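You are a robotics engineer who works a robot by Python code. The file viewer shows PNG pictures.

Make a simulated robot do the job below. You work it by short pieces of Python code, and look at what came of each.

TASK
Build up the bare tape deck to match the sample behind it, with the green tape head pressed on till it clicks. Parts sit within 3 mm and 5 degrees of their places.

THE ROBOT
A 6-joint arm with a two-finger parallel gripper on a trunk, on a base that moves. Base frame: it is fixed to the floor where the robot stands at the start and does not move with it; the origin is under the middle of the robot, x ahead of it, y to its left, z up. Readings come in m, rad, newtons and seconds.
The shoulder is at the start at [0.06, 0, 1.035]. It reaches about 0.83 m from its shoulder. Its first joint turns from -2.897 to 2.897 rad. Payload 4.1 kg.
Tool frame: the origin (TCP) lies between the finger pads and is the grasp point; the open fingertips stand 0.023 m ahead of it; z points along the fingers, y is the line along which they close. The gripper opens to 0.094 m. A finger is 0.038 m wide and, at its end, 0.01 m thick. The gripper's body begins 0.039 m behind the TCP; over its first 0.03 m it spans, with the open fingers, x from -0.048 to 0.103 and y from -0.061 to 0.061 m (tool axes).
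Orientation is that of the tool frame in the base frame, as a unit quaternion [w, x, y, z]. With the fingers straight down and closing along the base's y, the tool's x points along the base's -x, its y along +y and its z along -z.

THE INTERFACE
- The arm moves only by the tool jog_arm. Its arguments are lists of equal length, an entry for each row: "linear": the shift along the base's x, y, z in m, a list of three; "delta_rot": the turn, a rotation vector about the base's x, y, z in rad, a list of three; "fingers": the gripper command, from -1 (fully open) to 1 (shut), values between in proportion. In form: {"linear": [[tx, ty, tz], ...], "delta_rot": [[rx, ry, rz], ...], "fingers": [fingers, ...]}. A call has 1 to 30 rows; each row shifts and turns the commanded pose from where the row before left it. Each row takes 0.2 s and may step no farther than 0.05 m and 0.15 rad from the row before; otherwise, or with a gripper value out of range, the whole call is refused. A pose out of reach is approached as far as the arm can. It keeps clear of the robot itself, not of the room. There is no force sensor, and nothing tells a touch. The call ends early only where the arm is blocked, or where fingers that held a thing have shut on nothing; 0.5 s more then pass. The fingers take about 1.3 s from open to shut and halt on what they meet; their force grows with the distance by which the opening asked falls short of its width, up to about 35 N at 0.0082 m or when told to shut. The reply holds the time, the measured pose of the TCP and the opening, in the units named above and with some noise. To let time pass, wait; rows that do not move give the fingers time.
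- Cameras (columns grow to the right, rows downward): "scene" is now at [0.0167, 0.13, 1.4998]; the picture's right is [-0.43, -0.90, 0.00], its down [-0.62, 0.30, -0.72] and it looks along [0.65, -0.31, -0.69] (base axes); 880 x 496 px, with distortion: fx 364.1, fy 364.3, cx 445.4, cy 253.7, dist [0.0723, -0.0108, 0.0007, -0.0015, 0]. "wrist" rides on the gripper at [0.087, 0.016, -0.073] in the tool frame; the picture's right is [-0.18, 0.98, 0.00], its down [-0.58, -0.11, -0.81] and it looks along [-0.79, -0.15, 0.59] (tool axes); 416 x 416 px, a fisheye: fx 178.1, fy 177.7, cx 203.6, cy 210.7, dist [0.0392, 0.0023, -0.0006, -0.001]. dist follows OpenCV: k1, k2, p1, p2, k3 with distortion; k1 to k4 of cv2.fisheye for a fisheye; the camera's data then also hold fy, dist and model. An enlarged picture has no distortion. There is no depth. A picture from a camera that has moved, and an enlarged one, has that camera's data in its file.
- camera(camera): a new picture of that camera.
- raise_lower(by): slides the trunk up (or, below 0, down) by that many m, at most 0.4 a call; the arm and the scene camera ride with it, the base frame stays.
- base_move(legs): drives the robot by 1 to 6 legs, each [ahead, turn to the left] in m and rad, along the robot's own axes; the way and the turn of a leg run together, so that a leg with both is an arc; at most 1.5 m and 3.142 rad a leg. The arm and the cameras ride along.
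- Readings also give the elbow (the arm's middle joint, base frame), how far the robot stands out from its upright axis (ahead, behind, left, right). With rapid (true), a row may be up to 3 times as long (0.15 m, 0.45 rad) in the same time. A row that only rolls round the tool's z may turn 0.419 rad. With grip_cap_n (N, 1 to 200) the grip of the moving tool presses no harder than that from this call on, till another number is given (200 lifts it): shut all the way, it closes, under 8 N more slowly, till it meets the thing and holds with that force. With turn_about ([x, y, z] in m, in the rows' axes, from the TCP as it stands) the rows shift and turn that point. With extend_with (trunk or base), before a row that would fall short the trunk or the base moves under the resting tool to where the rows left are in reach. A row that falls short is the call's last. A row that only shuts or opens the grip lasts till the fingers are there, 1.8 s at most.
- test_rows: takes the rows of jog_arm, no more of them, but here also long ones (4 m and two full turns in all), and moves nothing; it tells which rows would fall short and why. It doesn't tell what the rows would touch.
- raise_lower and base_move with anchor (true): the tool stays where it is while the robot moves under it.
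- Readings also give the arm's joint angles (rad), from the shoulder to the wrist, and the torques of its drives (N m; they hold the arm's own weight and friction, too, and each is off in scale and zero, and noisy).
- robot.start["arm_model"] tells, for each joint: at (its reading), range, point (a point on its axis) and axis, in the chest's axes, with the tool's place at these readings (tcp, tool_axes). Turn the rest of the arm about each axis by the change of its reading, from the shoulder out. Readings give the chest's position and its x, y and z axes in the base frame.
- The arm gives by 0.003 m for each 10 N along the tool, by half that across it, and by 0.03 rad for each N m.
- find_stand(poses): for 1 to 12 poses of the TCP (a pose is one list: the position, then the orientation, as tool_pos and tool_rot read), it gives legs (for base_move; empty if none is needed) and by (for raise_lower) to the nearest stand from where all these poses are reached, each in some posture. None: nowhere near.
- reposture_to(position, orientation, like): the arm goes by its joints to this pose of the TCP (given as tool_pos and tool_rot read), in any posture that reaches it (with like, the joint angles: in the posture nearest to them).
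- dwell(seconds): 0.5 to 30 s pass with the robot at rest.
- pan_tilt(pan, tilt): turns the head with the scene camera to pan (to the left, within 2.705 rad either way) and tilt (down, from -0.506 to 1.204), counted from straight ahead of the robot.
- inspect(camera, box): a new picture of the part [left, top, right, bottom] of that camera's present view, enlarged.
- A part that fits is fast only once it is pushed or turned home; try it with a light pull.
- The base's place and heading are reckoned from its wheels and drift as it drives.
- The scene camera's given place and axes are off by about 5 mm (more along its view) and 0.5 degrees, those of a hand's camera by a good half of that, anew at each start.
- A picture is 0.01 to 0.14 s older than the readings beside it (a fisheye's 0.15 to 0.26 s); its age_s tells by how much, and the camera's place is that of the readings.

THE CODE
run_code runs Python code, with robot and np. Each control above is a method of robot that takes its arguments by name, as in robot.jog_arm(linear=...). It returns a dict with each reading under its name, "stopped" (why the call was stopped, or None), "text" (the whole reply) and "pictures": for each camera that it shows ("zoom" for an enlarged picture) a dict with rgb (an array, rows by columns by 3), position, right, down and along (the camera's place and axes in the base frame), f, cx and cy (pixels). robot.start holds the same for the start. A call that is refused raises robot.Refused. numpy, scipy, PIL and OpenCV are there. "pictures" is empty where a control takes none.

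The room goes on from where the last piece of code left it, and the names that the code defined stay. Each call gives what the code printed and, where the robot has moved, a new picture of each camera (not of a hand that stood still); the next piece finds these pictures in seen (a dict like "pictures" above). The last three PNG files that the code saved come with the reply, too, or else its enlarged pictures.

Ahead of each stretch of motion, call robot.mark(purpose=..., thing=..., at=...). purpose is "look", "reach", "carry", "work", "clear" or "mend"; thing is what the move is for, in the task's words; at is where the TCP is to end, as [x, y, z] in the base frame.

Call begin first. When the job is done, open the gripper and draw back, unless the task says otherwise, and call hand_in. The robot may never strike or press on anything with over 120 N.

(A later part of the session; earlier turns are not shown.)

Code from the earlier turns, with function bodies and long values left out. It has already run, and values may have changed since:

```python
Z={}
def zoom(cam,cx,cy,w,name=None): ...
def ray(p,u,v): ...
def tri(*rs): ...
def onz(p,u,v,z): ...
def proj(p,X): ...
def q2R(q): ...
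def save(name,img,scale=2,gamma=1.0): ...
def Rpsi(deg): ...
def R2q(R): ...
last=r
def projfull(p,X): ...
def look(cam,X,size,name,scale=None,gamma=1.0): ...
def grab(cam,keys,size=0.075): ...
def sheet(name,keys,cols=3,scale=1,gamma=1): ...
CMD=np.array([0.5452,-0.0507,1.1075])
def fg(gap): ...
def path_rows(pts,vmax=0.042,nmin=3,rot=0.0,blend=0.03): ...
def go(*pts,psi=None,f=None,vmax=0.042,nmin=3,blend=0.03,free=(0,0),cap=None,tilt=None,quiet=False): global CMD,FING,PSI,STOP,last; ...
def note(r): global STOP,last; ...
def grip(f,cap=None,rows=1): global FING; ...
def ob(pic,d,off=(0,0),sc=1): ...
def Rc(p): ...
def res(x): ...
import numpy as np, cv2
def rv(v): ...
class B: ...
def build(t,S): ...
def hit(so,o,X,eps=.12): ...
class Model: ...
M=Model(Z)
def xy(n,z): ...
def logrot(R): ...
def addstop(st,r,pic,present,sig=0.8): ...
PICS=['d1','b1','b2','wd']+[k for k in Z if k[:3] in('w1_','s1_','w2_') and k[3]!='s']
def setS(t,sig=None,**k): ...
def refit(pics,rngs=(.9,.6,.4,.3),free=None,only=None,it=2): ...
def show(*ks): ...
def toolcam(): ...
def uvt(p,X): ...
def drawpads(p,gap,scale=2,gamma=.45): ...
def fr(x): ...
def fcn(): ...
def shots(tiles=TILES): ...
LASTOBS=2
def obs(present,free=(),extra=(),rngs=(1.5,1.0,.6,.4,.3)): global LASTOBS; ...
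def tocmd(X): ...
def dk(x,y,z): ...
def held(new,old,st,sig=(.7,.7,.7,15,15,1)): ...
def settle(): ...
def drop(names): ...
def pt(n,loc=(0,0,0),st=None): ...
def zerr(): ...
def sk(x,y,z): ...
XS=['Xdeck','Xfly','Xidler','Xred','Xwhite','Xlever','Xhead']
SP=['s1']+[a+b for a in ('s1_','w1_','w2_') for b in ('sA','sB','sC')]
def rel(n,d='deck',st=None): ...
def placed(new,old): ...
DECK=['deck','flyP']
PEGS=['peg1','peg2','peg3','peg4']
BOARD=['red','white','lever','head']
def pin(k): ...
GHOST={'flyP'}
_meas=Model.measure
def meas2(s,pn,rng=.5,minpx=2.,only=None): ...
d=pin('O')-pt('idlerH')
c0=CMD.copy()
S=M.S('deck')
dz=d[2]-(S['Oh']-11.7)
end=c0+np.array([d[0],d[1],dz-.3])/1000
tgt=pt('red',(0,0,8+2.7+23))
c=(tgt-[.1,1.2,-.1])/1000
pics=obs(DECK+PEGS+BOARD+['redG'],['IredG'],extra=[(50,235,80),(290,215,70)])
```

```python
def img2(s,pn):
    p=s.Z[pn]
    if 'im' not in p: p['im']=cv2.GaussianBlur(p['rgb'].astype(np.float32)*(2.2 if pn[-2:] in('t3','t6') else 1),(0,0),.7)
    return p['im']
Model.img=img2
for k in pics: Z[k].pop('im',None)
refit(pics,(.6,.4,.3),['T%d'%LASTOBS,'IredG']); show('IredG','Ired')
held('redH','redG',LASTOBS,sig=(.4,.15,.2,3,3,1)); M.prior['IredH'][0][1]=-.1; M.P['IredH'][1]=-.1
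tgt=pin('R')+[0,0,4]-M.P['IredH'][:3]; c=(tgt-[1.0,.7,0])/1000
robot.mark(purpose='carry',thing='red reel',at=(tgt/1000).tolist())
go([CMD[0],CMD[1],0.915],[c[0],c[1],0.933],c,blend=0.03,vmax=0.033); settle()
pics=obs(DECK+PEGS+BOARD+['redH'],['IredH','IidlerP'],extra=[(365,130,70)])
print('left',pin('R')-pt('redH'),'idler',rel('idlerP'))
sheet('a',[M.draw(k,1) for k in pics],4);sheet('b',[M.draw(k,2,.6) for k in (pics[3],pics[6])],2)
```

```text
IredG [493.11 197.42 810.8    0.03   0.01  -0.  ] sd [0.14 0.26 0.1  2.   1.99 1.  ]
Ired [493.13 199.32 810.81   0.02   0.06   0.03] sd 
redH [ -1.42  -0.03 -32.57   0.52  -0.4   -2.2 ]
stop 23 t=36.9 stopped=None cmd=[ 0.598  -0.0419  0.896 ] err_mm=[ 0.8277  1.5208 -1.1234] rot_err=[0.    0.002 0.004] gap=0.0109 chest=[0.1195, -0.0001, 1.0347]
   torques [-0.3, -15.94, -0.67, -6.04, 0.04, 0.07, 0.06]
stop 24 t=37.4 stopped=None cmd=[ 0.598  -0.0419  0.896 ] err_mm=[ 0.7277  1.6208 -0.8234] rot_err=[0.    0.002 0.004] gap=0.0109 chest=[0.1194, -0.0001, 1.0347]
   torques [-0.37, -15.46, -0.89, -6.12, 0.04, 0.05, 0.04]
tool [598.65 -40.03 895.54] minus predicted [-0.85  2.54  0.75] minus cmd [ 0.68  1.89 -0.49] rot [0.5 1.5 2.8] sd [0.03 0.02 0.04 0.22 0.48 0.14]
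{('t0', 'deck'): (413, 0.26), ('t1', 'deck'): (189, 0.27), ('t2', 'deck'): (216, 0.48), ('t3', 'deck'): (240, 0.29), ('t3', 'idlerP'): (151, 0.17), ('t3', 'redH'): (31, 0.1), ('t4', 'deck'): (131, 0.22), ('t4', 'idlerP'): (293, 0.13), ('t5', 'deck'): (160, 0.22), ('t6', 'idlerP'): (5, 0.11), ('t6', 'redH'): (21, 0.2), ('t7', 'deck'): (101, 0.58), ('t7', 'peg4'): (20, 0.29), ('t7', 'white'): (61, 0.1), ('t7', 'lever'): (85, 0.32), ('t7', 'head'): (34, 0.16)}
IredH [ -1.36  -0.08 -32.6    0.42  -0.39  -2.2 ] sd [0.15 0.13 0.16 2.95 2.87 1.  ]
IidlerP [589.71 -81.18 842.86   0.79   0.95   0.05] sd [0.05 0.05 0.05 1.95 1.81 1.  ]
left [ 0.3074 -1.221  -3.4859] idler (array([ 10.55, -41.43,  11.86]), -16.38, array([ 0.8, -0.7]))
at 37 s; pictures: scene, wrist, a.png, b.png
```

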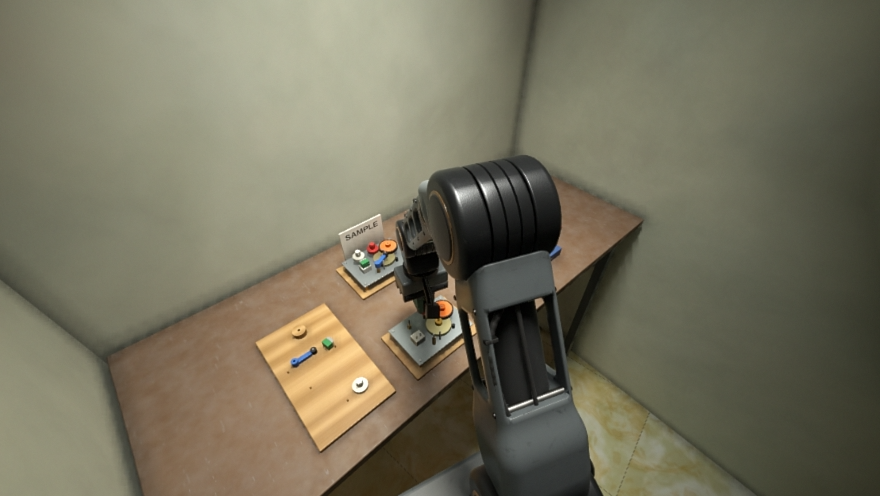

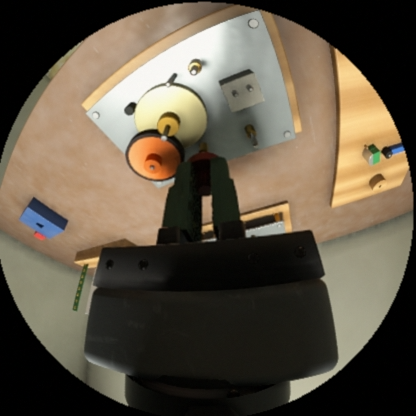

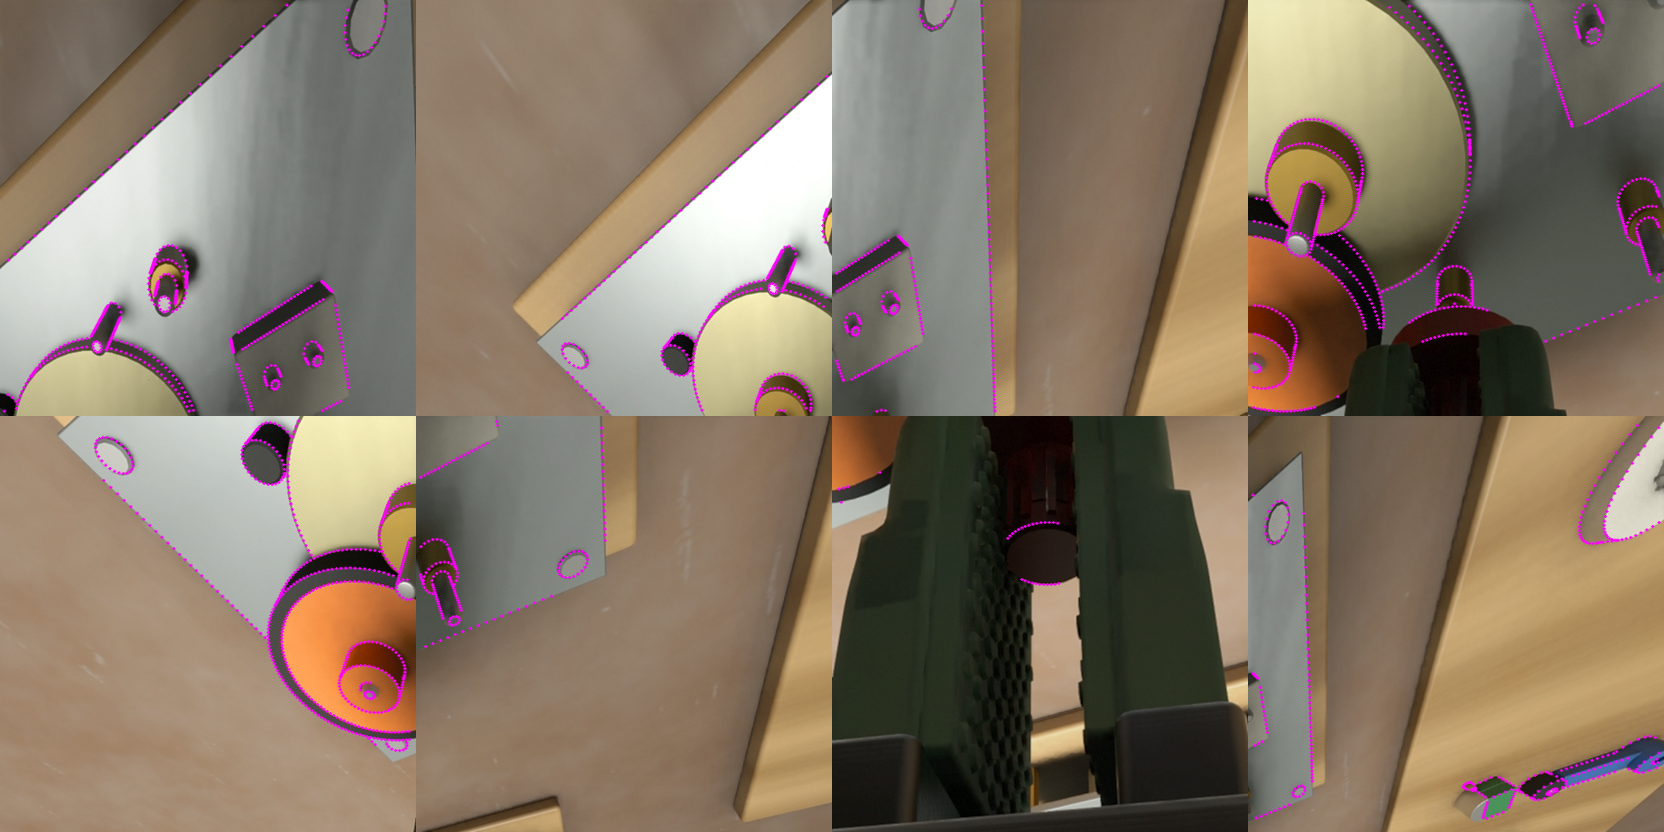

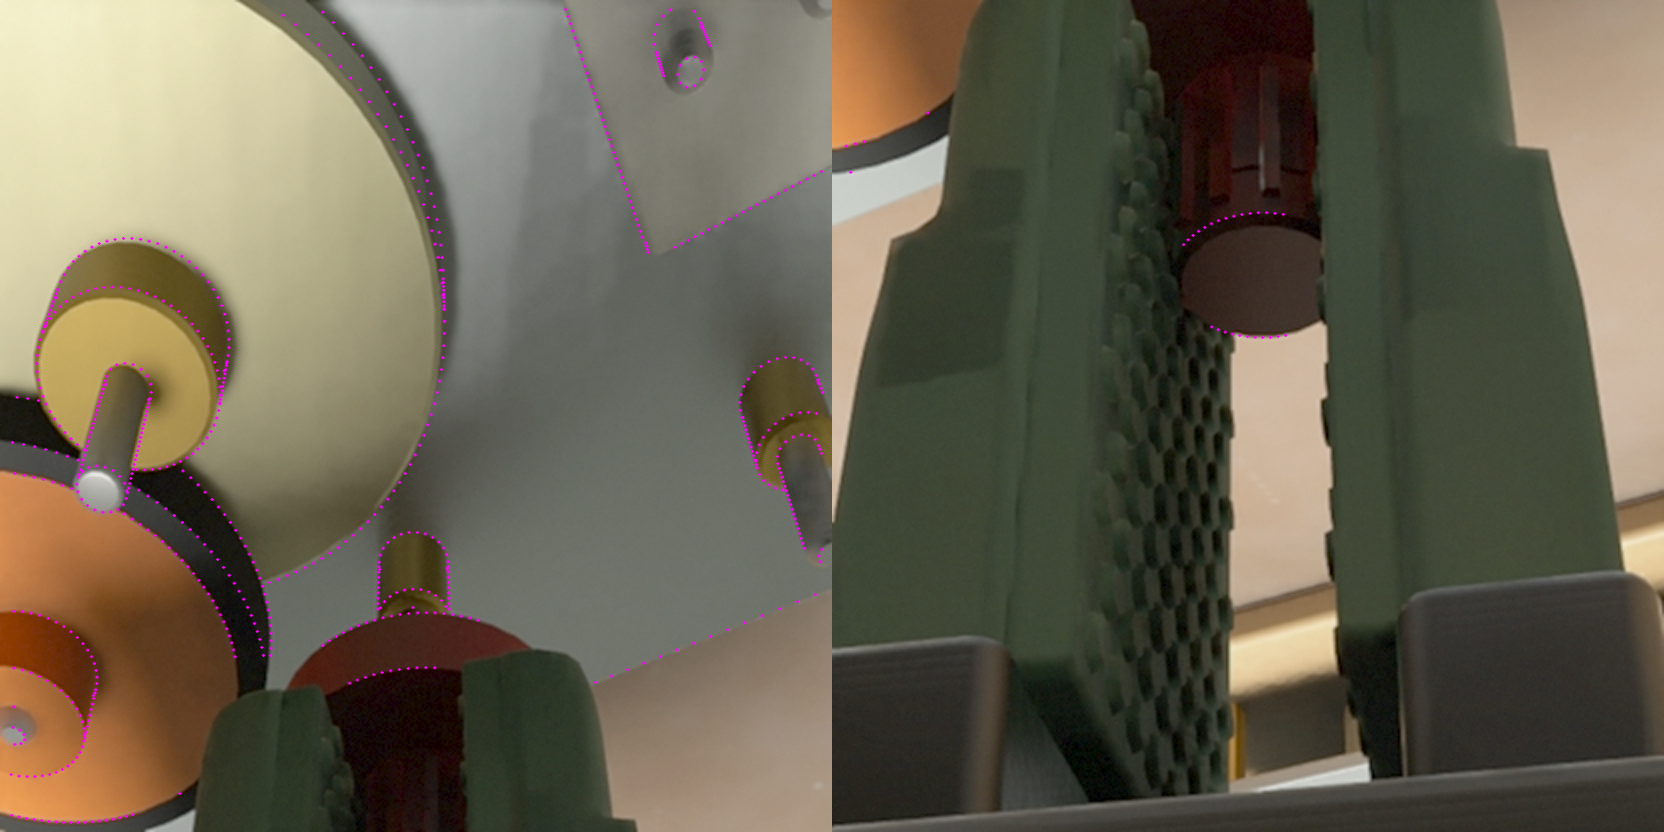

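```python
d=pin('R')-pt('redH'); d[1]=-0.65
c0=CMD.copy(); S=M.S('deck'); dz=d[2]-(S['Rh']-11.7)
end=c0+np.array([d[0],d[1]+.3,dz-.5])/1000
robot.mark(purpose='carry',thing='red reel',at=end.tolist())
go(c0+np.array([d[0],d[1],-1])/1000,c0+np.array([d[0],d[1],d[2]-5])/1000,vmax=0.003,blend=0.0005)
if zerr()<1.8:
    go(end,vmax=0.005)
settle()
pics=obs(DECK+PEGS+BOARD+['redH'],['IredH'],extra=[(365,130,70)])
print('red',rel('redH'),'sample',rel('Xred','Xdeck'))
sheet('a',[M.draw(k,2,.6) for k in (pics[3],pics[6])],2)
```

```text
stop 25 t=38.4 stopped=None cmd=[ 0.5983 -0.0426  0.8875] err_mm=[1.4203 0.2708 0.7625] rot_err=[0.002 0.002 0.004] gap=0.0109 chest=[0.1195, -0.0001, 1.0347]
   torques [-0.78, -15.26, -0.71, -6.06, -0.01, -0.06, 0.1]
stop 26 t=39.6 stopped=None cmd=[ 0.5983 -0.0423  0.8753] err_mm=[ 1.0203  0.3708 -0.3964] rot_err=[0.002 0.    0.004] gap=0.0109 chest=[0.1193, 0.0001, 1.0348]
   torques [0.47, -15.35, -0.73, -5.01, -0.09, 0.06, 0.05]
stop 27 t=40.1 stopped=None cmd=[ 0.5983 -0.0423  0.8753] err_mm=[ 1.0203  0.3708 -0.3964] rot_err=[0.002 0.    0.004] gap=0.0109 chest=[0.1194, 0.0, 1.0347]
   torques [0.49, -14.78, -0.77, -5.32, -0.19, 0.18, 0.07]
tool [598.78 -41.62 875.39] minus predicted [-0.17 -1.25  0.58] minus cmd [0.5  0.65 0.1 ] rot [1.7 0.2 2.8] sd [0.02 0.01 0.03 0.23 0.52 0.15]
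{('t0', 'deck'): (403, 0.23), ('t1', 'deck'): (192, 0.22), ('t2', 'deck'): (230, 0.41), ('t3', 'deck'): (199, 0.3), ('t3', 'idlerP'): (56, 0.22), ('t3', 'redH'): (29, 0.12), ('t4', 'deck'): (129, 0.33), ('t4', 'idlerP'): (311, 0.18), ('t5', 'deck'): (246, 0.2), ('t6', 'deck'): (4, 0.96), ('t6', 'redH'): (20, 0.27), ('t7', 'deck'): (160, 0.64), ('t7', 'peg4'): (20, 0.28), ('t7', 'white'): (9, 0.19), ('t7', 'lever'): (62, 0.34), ('t7', 'head'): (30, 0.19)}
IredH [ -1.35  -0.08 -32.62   0.37  -0.29  -2.2 ] sd [0.13 0.12 0.15 2.93 2.82 1.  ]
red (array([29.11, -5.68, 11.76]), -16.35, array([-0.6, -1.7])) sample (array([29.26, -5.38, 11.58]), -16.38, array([-0.3,  0.2]))
at 40 s; pictures: scene, wrist, a.png
```

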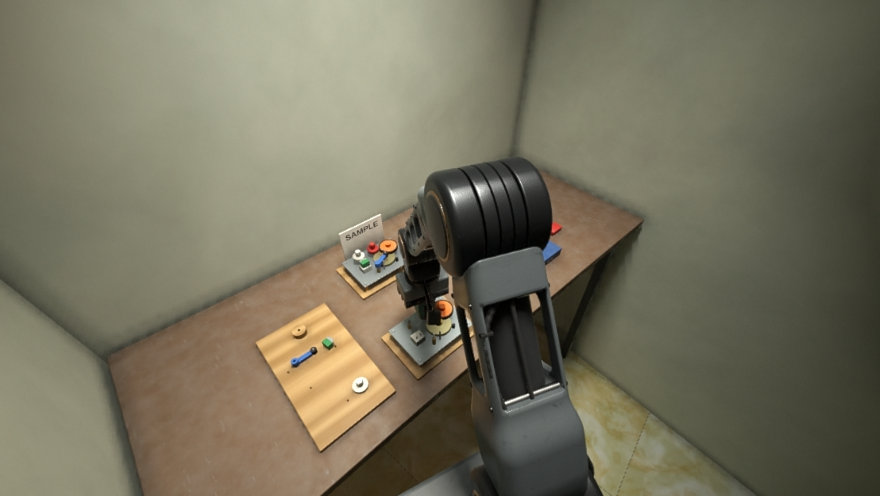

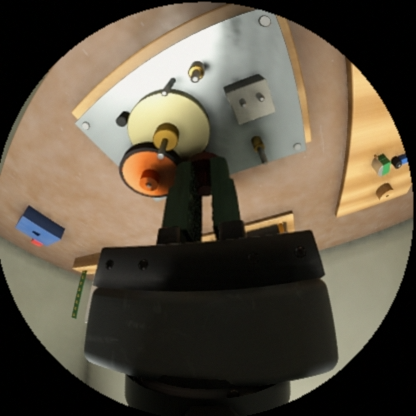

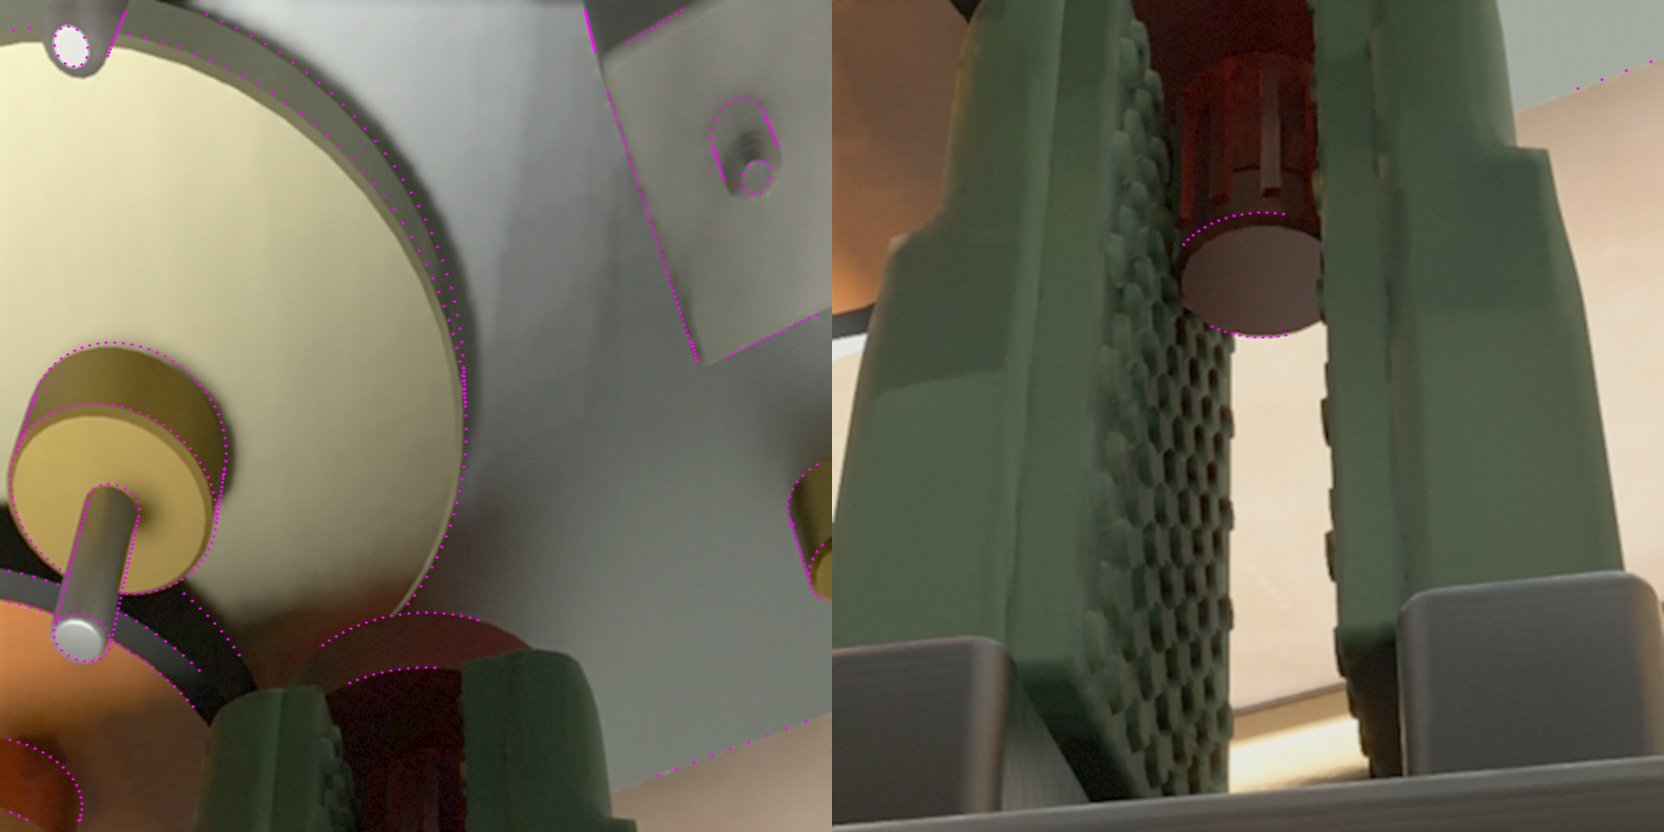

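```python
placed('redP','redH'); DECK.append('redP')
tgt=pt('white',(0,0,8+3.2+23)); c=(tgt-[1.2,-.2,-.7])/1000
robot.mark(purpose='clear',thing='red reel',at=CMD.tolist())
grip(fg(0.023))
robot.mark(purpose='reach',thing='white reel',at=(tgt/1000).tolist())
go([CMD[0],CMD[1],0.928],[c[0],c[1],0.915],c,blend=0.03,vmax=0.033)
grip(1,cap=25)
BOARD.remove('white')
M.add('whiteG','reel',M.P['Iwhite'][:3],sig=(2,2,.1,2,2,1))
pics=obs(DECK+PEGS+BOARD+['whiteG'],['IwhiteG'],extra=[(60,225,85),(290,215,70)])
sheet('a',[M.draw(k,1) for k in pics[3:]],3)
```

```text
stop 28 t=40.8 stopped=None cmd=[ 0.5983 -0.0423  0.8753] err_mm=[ 0.9203  0.1708 -0.4964] rot_err=[0.002 0.    0.004] gap=0.0228 chest=[0.1194, -0.0001, 1.0347]
   torques [-0.45, -15.47, -0.82, -5.9, 0.0, 0.06, 0.11]
stop 29 t=44.0 stopped=None cmd=[0.5124 0.1306 0.8457] err_mm=[ 1.5581  0.0148 -1.7613] rot_err=[0.002 0.    0.004] gap=0.0228 chest=[0.1194, -0.0001, 1.0347]
   torques [-0.86, -14.51, -0.65, -5.14, -0.02, 0.14, 0.11]
stop 30 t=45.0 stopped=None cmd=[0.5124 0.1306 0.8457] err_mm=[ 1.5581  0.4148 -1.5613] rot_err=[0.002 0.    0.004] gap=0.0111 chest=[0.1194, -0.0001, 1.0347]
   torques [-0.73, -13.88, -0.7, -4.84, 0.03, 0.04, 0.1]
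tool [513.29 131.34 845.36] minus predicted [ 0.35  0.11 -0.39] minus cmd [ 0.85  0.76 -0.3 ] rot [ 1.6 -0.3  2.6] sd [0.05 0.05 0.06 0.36 0.87 0.37]
{('t3', 'peg3'): (27, 0.34), ('t3', 'whiteG'): (30, 0.17), ('t4', 'deck'): (28, 1.15), ('t5', 'peg2'): (21, 0.08), ('t6', 'whiteG'): (25, 0.16), ('t7', 'deck'): (323, 0.33), ('t7', 'idlerP'): (85, 0.16), ('t8', 'peg2'): (27, 0.17)}
IwhiteG [513.62 131.23 810.77  -0.02   0.16   0.  ] sd [0.12 0.2  0.1  2.   1.97 1.  ]
at 45 s; pictures: scene, wrist, a.png
```

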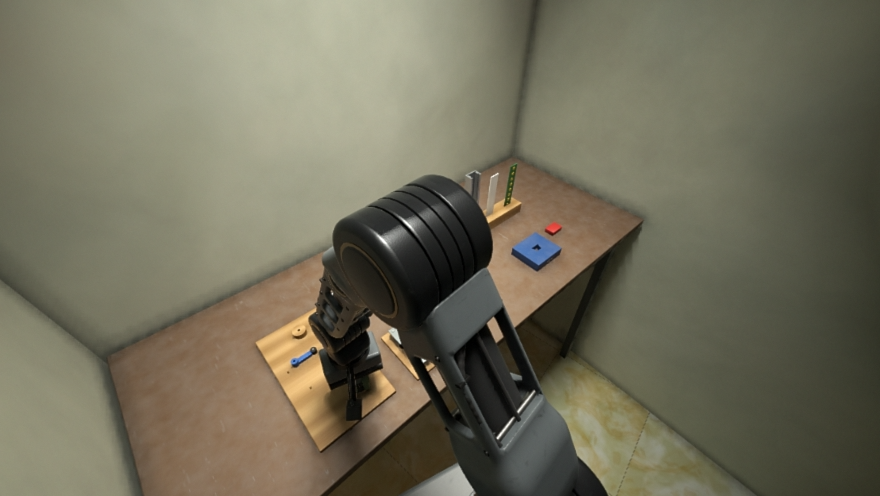

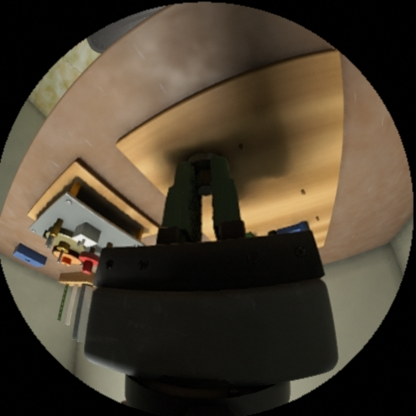

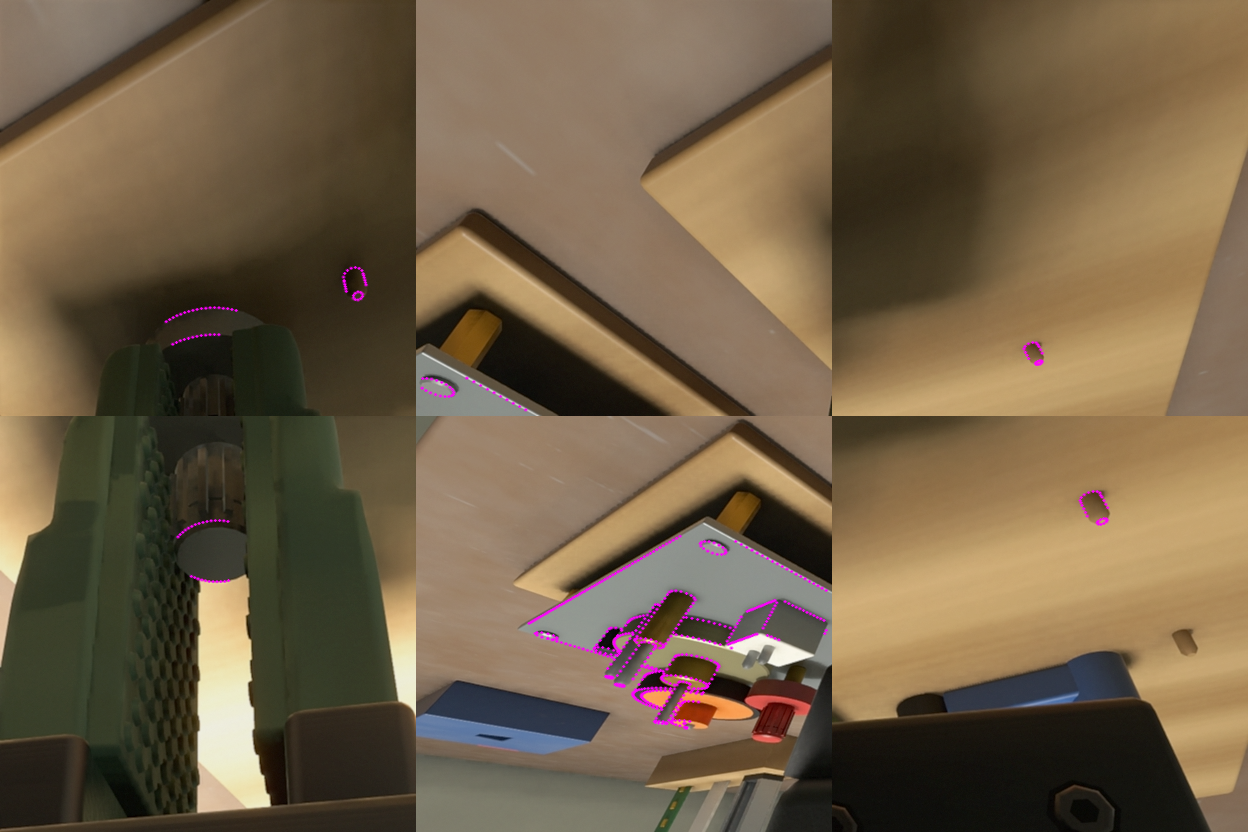

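```python
held('whiteH','whiteG',LASTOBS,sig=(.4,.15,.2,3,3,1))
tgt=pin('W')+[0,0,4]-M.P['IwhiteH'][:3]; c=(tgt-[.7,1.0,-.2])/1000
robot.mark(purpose='carry',thing='white reel',at=(tgt/1000).tolist())
go([CMD[0],CMD[1],0.915],[c[0],c[1],0.933],c,blend=0.03,vmax=0.03); settle()
pics=obs(DECK+PEGS+BOARD+['whiteH'],['IwhiteH','IredP'],extra=[(355,160,70)])
print('left',pin('W')-pt('whiteH'),'red',rel('redP'))
sheet('a',[M.draw(k,1) for k in pics],4)
```

```text
whiteH [  0.32  -0.17 -34.59  -1.62   0.46  -2.62]
stop 31 t=47.8 stopped=None cmd=[ 0.5847 -0.0015  0.8983] err_mm=[ 1.9462 -0.4058 -1.0716] rot_err=[0.002 0.    0.004] gap=0.0111 chest=[0.1193, -0.0001, 1.0347]
   torques [-0.54, -14.2, -0.75, -5.76, 0.07, -0.03, 0.11]
stop 32 t=48.3 stopped=None cmd=[ 0.5847 -0.0015  0.8983] err_mm=[ 1.7462 -0.2058 -1.1716] rot_err=[0.002 0.    0.004] gap=0.0111 chest=[0.1194, -0.0001, 1.0347]
   torques [-0.57, -15.0, -0.68, -5.97, 0.04, 0.06, 0.06]
tool [586.21  -1.68 897.52] minus predicted [ 0.71 -0.94 -0.46] minus cmd [ 1.56 -0.18 -0.76] rot [1.4 0.2 2.6] sd [0.03 0.02 0.03 0.18 0.53 0.11]
{('t0', 'deck'): (217, 0.3), ('t1', 'deck'): (315, 0.3), ('t2', 'deck'): (25, 1.12), ('t3', 'deck'): (429, 0.41), ('t3', 'redP'): (46, 0.06), ('t3', 'whiteH'): (30, 0.25), ('t4', 'deck'): (275, 0.2), ('t4', 'idlerP'): (361, 0.18), ('t4', 'redP'): (74, 0.13), ('t5', 'deck'): (20, 1.28), ('t5', 'peg4'): (20, 0.1), ('t5', 'head'): (11, 0.31), ('t6', 'redP'): (4, 0.13), ('t6', 'whiteH'): (25, 0.16), ('t7', 'peg1'): (4, 0.09), ('t7', 'peg4'): (20, 0.17), ('t7', 'lever'): (135, 0.3), ('t7', 'head'): (60, 0.17)}
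IwhiteH [  0.3   -0.15 -34.55  -1.83   1.12  -2.62] sd [0.15 0.12 0.16 2.88 2.84 1.  ]
IredP [597.44 -41.58 842.73  -1.01   0.97   0.6 ] sd [0.22 0.18 0.31 3.8  3.96 1.  ]
left [-0.836   1.115  -3.4869] red (array([29.14, -5.62, 11.71]), -16.35, array([1.3, 1. ]))
at 48 s; pictures: scene, wrist, a.png
```

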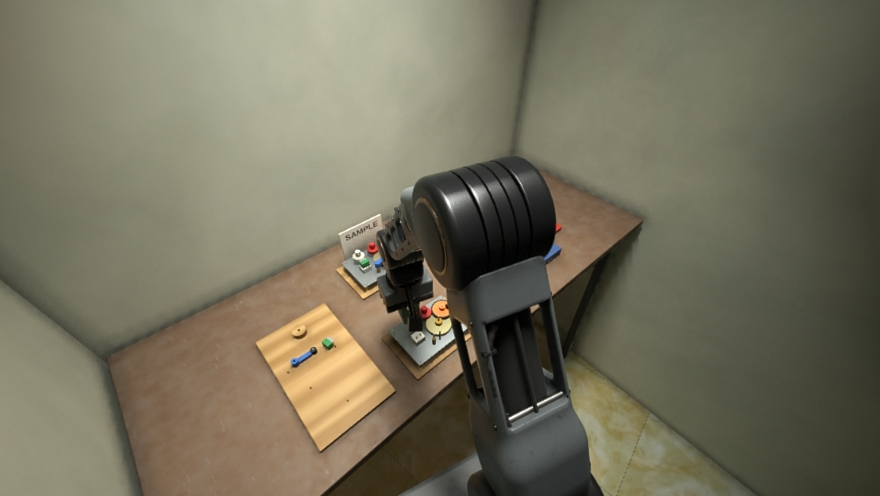

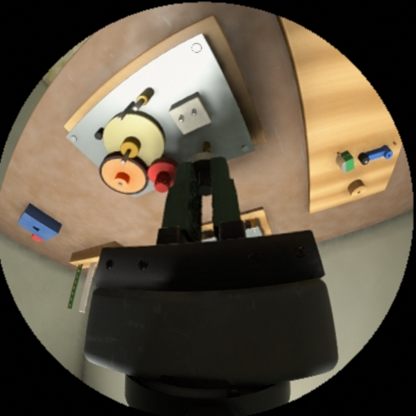

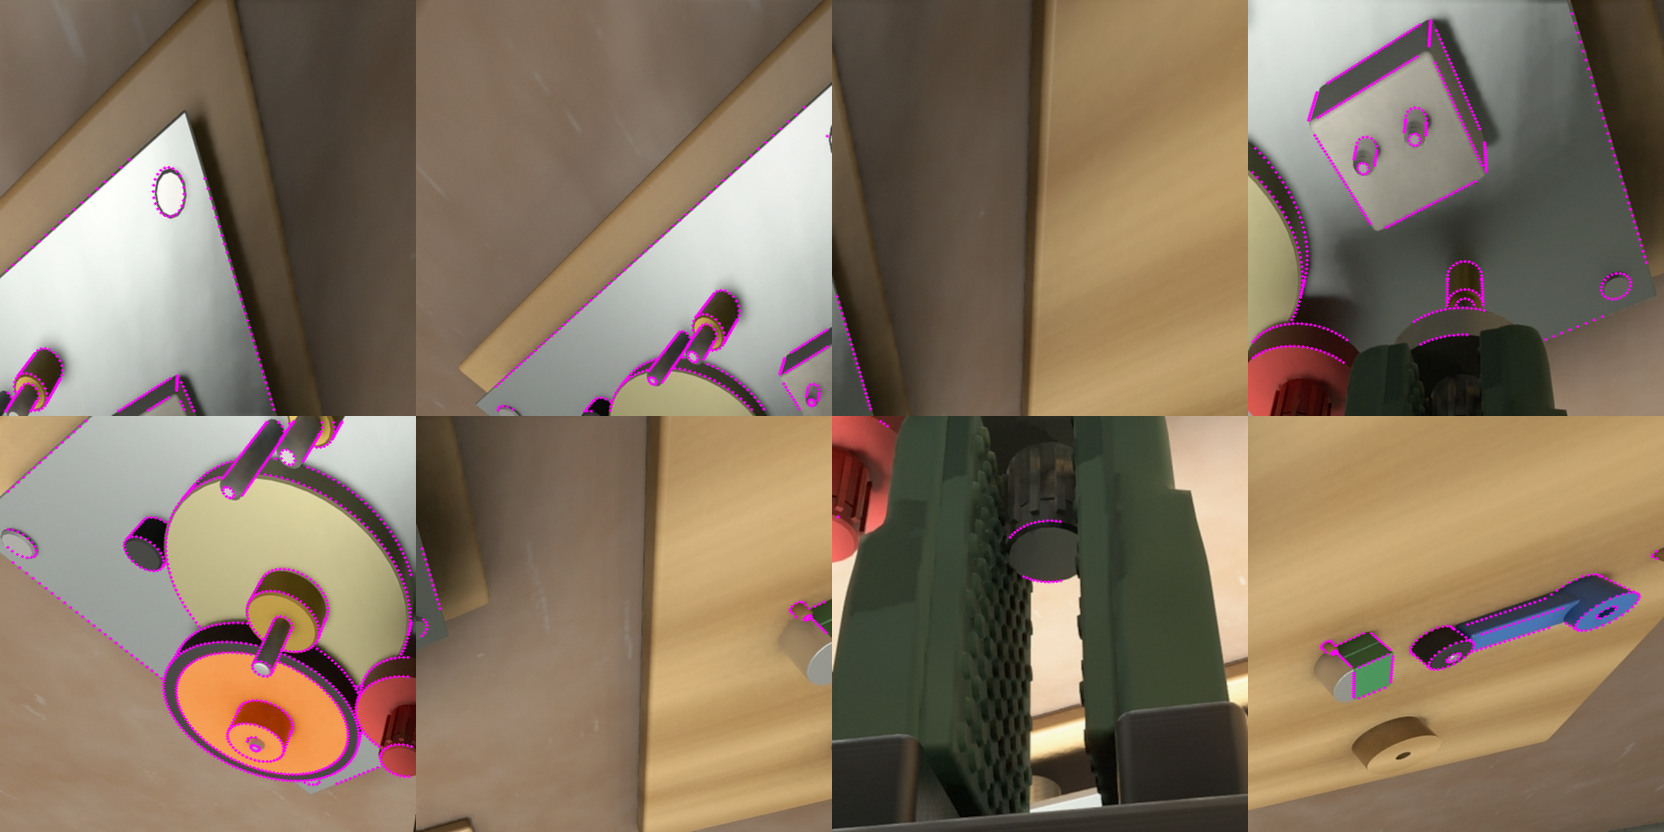

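```python
d=pin('W')-pt('whiteH'); d[1]+=0.1
c0=CMD.copy(); S=M.S('deck'); dz=d[2]-(S['Wh']-11.7)
end=c0+np.array([d[0],d[1],dz-.7])/1000
robot.mark(purpose='carry',thing='white reel',at=end.tolist())
go(c0+np.array([d[0],d[1],-1])/1000,c0+np.array([d[0],d[1],d[2]-5])/1000,vmax=0.003,blend=0.0005)
if zerr()<1.8:
    go(end,vmax=0.005)
settle()
pics=obs(DECK+PEGS+BOARD+['whiteH'],['IwhiteH'],extra=[(355,170,70),(188,118,66)])
print('white',rel('whiteH'),'sample',rel('Xwhite','Xdeck'))
sheet('a',[M.draw(k,2,.6) for k in (pics[3],pics[-1])],2)
```

```text
stop 33 t=49.5 stopped=None cmd=[ 0.5838 -0.0003  0.8898] err_mm=[ 1.8822  0.1793 -0.8846] rot_err=[0.    0.    0.002] gap=0.0111 chest=[0.1195, -0.0003, 1.0347]
   torques [-1.58, -14.83, -0.7, -4.89, 0.15, 0.26, 0.12]
stop 34 t=50.6 stopped=None cmd=[ 0.5838 -0.0003  0.8773] err_mm=[ 1.2822 -0.1207 -0.2306] rot_err=[0.002 0.002 0.002] gap=0.0111 chest=[0.1194, -0.0002, 1.0347]
   torques [-0.87, -15.19, -0.95, -5.7, 0.15, 0.16, 0.03]
stop 35 t=51.1 stopped=None cmd=[ 0.5838 -0.0003  0.8773] err_mm=[ 1.1822 -0.1207 -0.2306] rot_err=[0.002 0.002 0.002] gap=0.0111 chest=[0.1194, -0.0001, 1.0347]
   torques [-0.77, -14.87, -0.82, -5.62, 0.08, 0.17, 0.08]
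tool [585.07  -0.33 877.19] minus predicted [-0.31  0.13  0.62] minus cmd [ 1.25 -0.05 -0.14] rot [ 1.1 -0.1  2.6] sd [0.02 0.01 0.02 0.19 0.5  0.12]
{('t0', 'deck'): (86, 0.59), ('t1', 'deck'): (272, 0.26), ('t2', 'deck'): (18, 1.52), ('t3', 'deck'): (415, 0.37), ('t3', 'redP'): (16, 0.16), ('t3', 'whiteH'): (24, 0.17), ('t4', 'deck'): (358, 0.22), ('t4', 'idlerP'): (334, 0.19), ('t4', 'redP'): (73, 0.12), ('t5', 'deck'): (29, 1.45), ('t5', 'peg4'): (5, 0.11), ('t6', 'redP'): (8, 0.25), ('t6', 'whiteH'): (24, 0.14), ('t7', 'peg4'): (20, 0.22), ('t7', 'lever'): (105, 0.23), ('t7', 'head'): (66, 0.12), ('t8', 'deck'): (396, 0.51)}
IwhiteH [  0.29  -0.16 -34.53  -1.89   1.26  -2.62] sd [0.13 0.11 0.15 2.84 2.77 1.  ]
white (array([29.15, 37.25, 11.63]), -16.38, array([1.4, 0.8])) sample (array([29.37, 36.96, 11.58]), -16.38, array([-0.3,  0.1]))
at 51 s; pictures: scene, wrist, a.png
```

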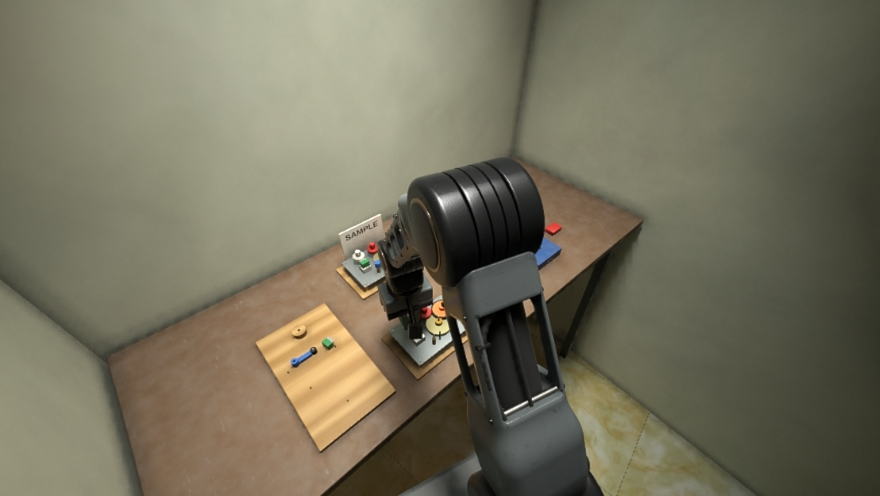

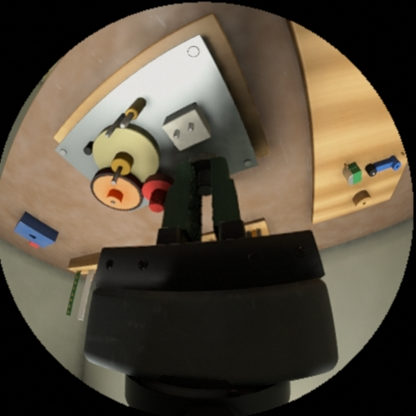

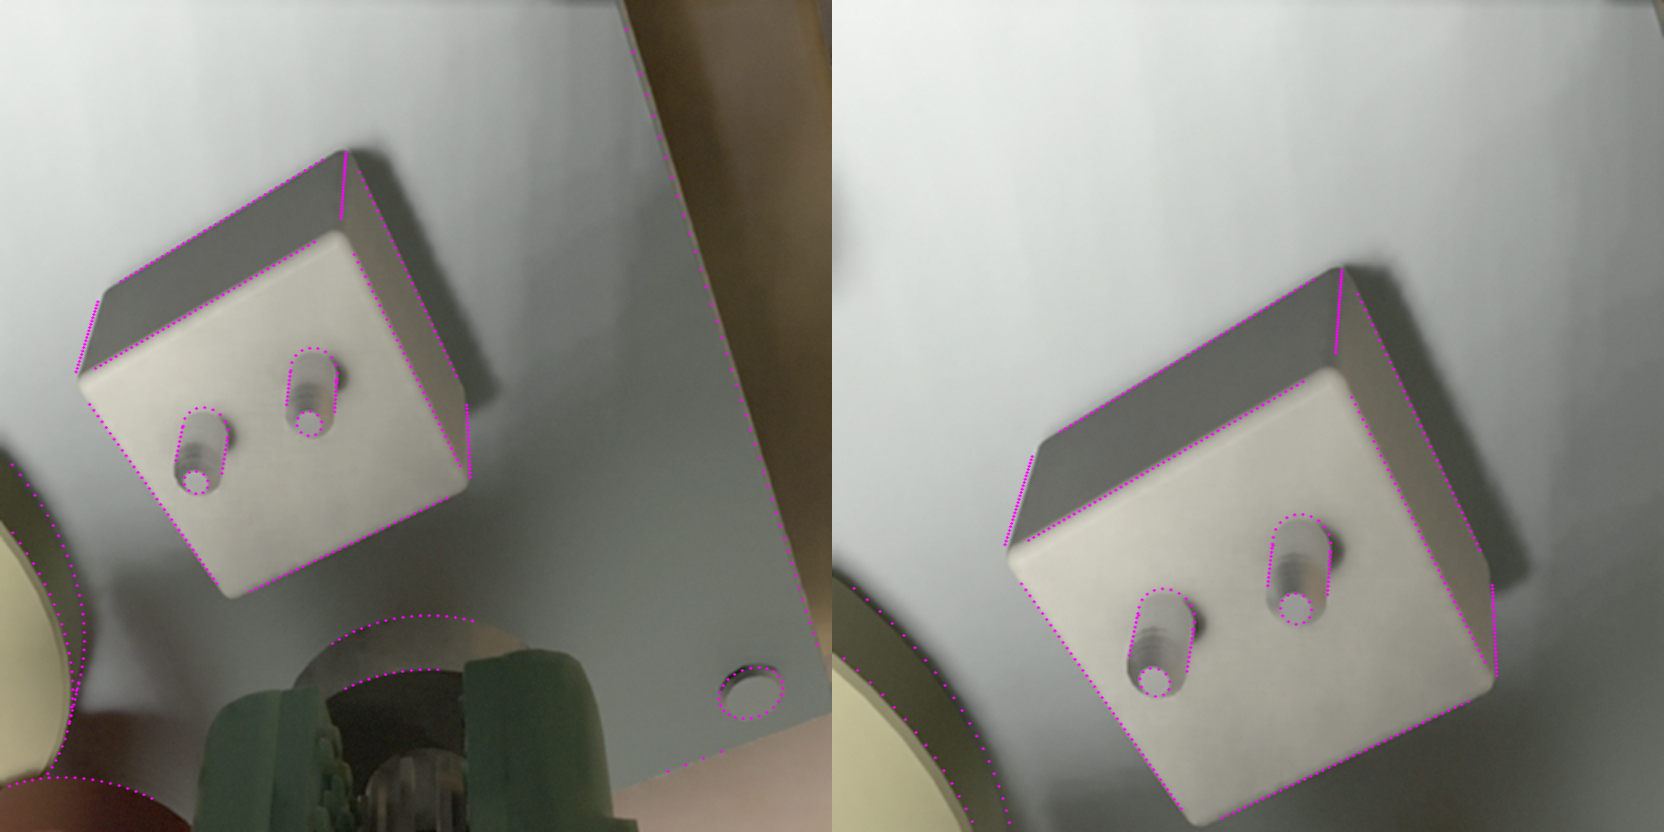

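```python
placed('whiteP','whiteH'); DECK.append('whiteP')
GHOST.add('Xfly'); PICS+= [k for k in SP if k not in PICS]
refit(PICS,(.4,.3)); show('mount','Ihead','Ilever','Ipeg4','Speg','Shead','Sdeck','Ideck')
for x in XS[2:]: print(x,*rel(x,'Xdeck'))
psi=float(np.degrees(M.P['Ihead'][5]/1000))-0.15
tgt=pt('head',(-4,0,8.2+23)); c=(tgt-[.9,.8,-.3])/1000; print(psi,tgt)
robot.mark(purpose='clear',thing='white reel',at=CMD.tolist())
grip(fg(0.024))
robot.mark(purpose='reach',thing='green tape head',at=(tgt/1000).tolist())
go([CMD[0],CMD[1],0.925],[c[0],c[1],0.905],c,psi=psi,f=fg(0.031),blend=0.03,vmax=0.03,free=(0.025,0.025))
if np.linalg.norm(np.array(last['tool_pos'])*1000-tgt)<2.5:
    grip(1,cap=200)
    BOARD.remove('head')
    M.add('headG','head',M.P['Ihead'][:3],psi+.15,sig=(2,2,.1,2,2,20))
    pics=obs(DECK+PEGS+BOARD+['headG'],['IheadG'],extra=[(110,235,80),(300,215,70)])
    sheet('a',[M.draw(k,1) for k in pics],3)
```

```text
mount [ 87.1   15.12 -71.83   0.15   4.77   4.91] sd [0.19 0.15 0.17 0.53 0.56 1.17]
Ihead [  634.19   162.58   810.64     0.31     0.41 -1078.34] sd [0.27 0.24 0.11 0.46 0.46 1.43]
Ilever [  617.42   235.6    810.43     0.11    -0.4  -1264.32] sd [0.33 0.29 0.12 0.72 0.83 1.16]
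Ipeg4 [623.55 154.92 810.55  -0.01  -0.01  -0.  ] sd [0.27 0.24 0.13 0.5  0.5  1.  ]
Speg {'h': 5.96, 'r': 1.72, 't': 0.8}
Shead {'d': 12.02, 'w': 9.89, 'h': 15.62, 'nx': -3.0, 'nr': 9.0}
Sdeck {'sx': 46.94, 'sy': 67.68, 'sh': 1.13, 'sr': 3.39, 'px': 54.49, 'py': 75.49, 'bx': -8.68, 'by': -14.16, 'bh': 0.52, 'bi': 2.19, 'bo': 5.97, 'Wx': 29.36, 'Wy': 37.02, 'Wh': 28.52, 'Rx': 29.3, 'Ry': -5.37, 'Rh': 28.52, 'Ox': 10.78, 'Oy': -41.37, 'Oh': 30.54, 'Lx': -35.65, 'Ly': 21.88, 'Lh': 35.69, 'Lc': 20.56, 'ch': 11.43, 'cr': 3.96, 'pr': 2.01, 'tr': 1.09, 'Sx': -35.6, 'Sy': 5.16, 'Sh': 29.72, 'Sr': 1.8, 'St': 0.91, 'Mx': -32.75, 'My': -36.1, 'M0': 0.24, 'Mh': 9.89, 'Mr': 3.96, 'kx0': -17.5, 'kx1': 4.32, 'ky': 41.81, 'kw': 11.89, 'kh': 14.92, 'Hx': -9.61, 'Hy': 41.87, 'Hd': 5.0, 'Hh': 22.63, 'Hr': 1.79, 'Ht': 0.92}
Ideck [567.94 -44.53 831.     0.19  -0.01 285.08] sd [0.21 0.19 0.12 0.23 0.26 1.1 ]
Xidler [ 10.75 -41.36  11.64] -16.33 [ 0.6 -0.2]
Xred [29.25 -5.37 11.61] -16.33 [-0.3  0.2]
Xwhite [29.32 37.02 11.63] -16.33 [-0.3  0.3]
Xlever [-35.65  21.84  20.69] -63.48 [0.4 0.7]
Xhead [-3.48 41.82 15.84] -0.09 [-2.2  1.6]
-61.934482675990495 [632.3126 166.0998 841.8455]
stop 36 t=51.9 stopped=None cmd=[ 0.5838 -0.0003  0.8773] err_mm=[ 1.1822 -0.1207 -0.3306] rot_err=[0.002 0.002 0.002] gap=0.0239 chest=[0.1194, -0.0001, 1.0347]
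   torques [-0.43, -14.74, -0.74, -6.04, 0.01, 0.04, 0.09]
stop 37 t=55.0 stopped=None cmd=[0.6314 0.1653 0.8421] err_mm=[ 1.0874 -0.8998 -0.6455] rot_err=[-0.0017  0.001  -0.0013] gap=0.031 chest=[0.1194, 0.0, 1.0347]
   torques [-0.83, -18.7, -0.85, -5.64, 0.05, -0.05, 0.04]
stop 38 t=55.8 stopped=None cmd=[0.6314 0.1653 0.8421] err_mm=[ 1.0874 -0.6998 -0.6455] rot_err=[-0.0017  0.001  -0.0013] gap=0.019 chest=[0.1194, -0.0001, 1.0347]
   torques [-0.66, -18.27, -0.75, -6.26, 0.02, 0.03, 0.08]
tool [633.19 166.01 842.4 ] minus predicted [0.46 0.86 0.46] minus cmd [1.77 0.71 0.25] rot [-2.1  1.9  3.5] sd [0.04 0.03 0.09 1.07 1.09 0.48]
{('t0', 'peg1'): (34, 0.16), ('t0', 'lever'): (163, 0.19), ('t1', 'peg2'): (27, 0.28), ('t2', 'lever'): (39, 0.11), ('t3', 'lever'): (277, 0.43), ('t3', 'headG'): (48, 1.1), ('t6', 'headG'): (50, 0.12)}
IheadG [  634.84   163.16   810.63    -0.81    -0.4  -1075.75] sd [0.13 0.15 0.1  1.96 1.98 6.99]
at 56 s; pictures: scene, wrist, a.png
```

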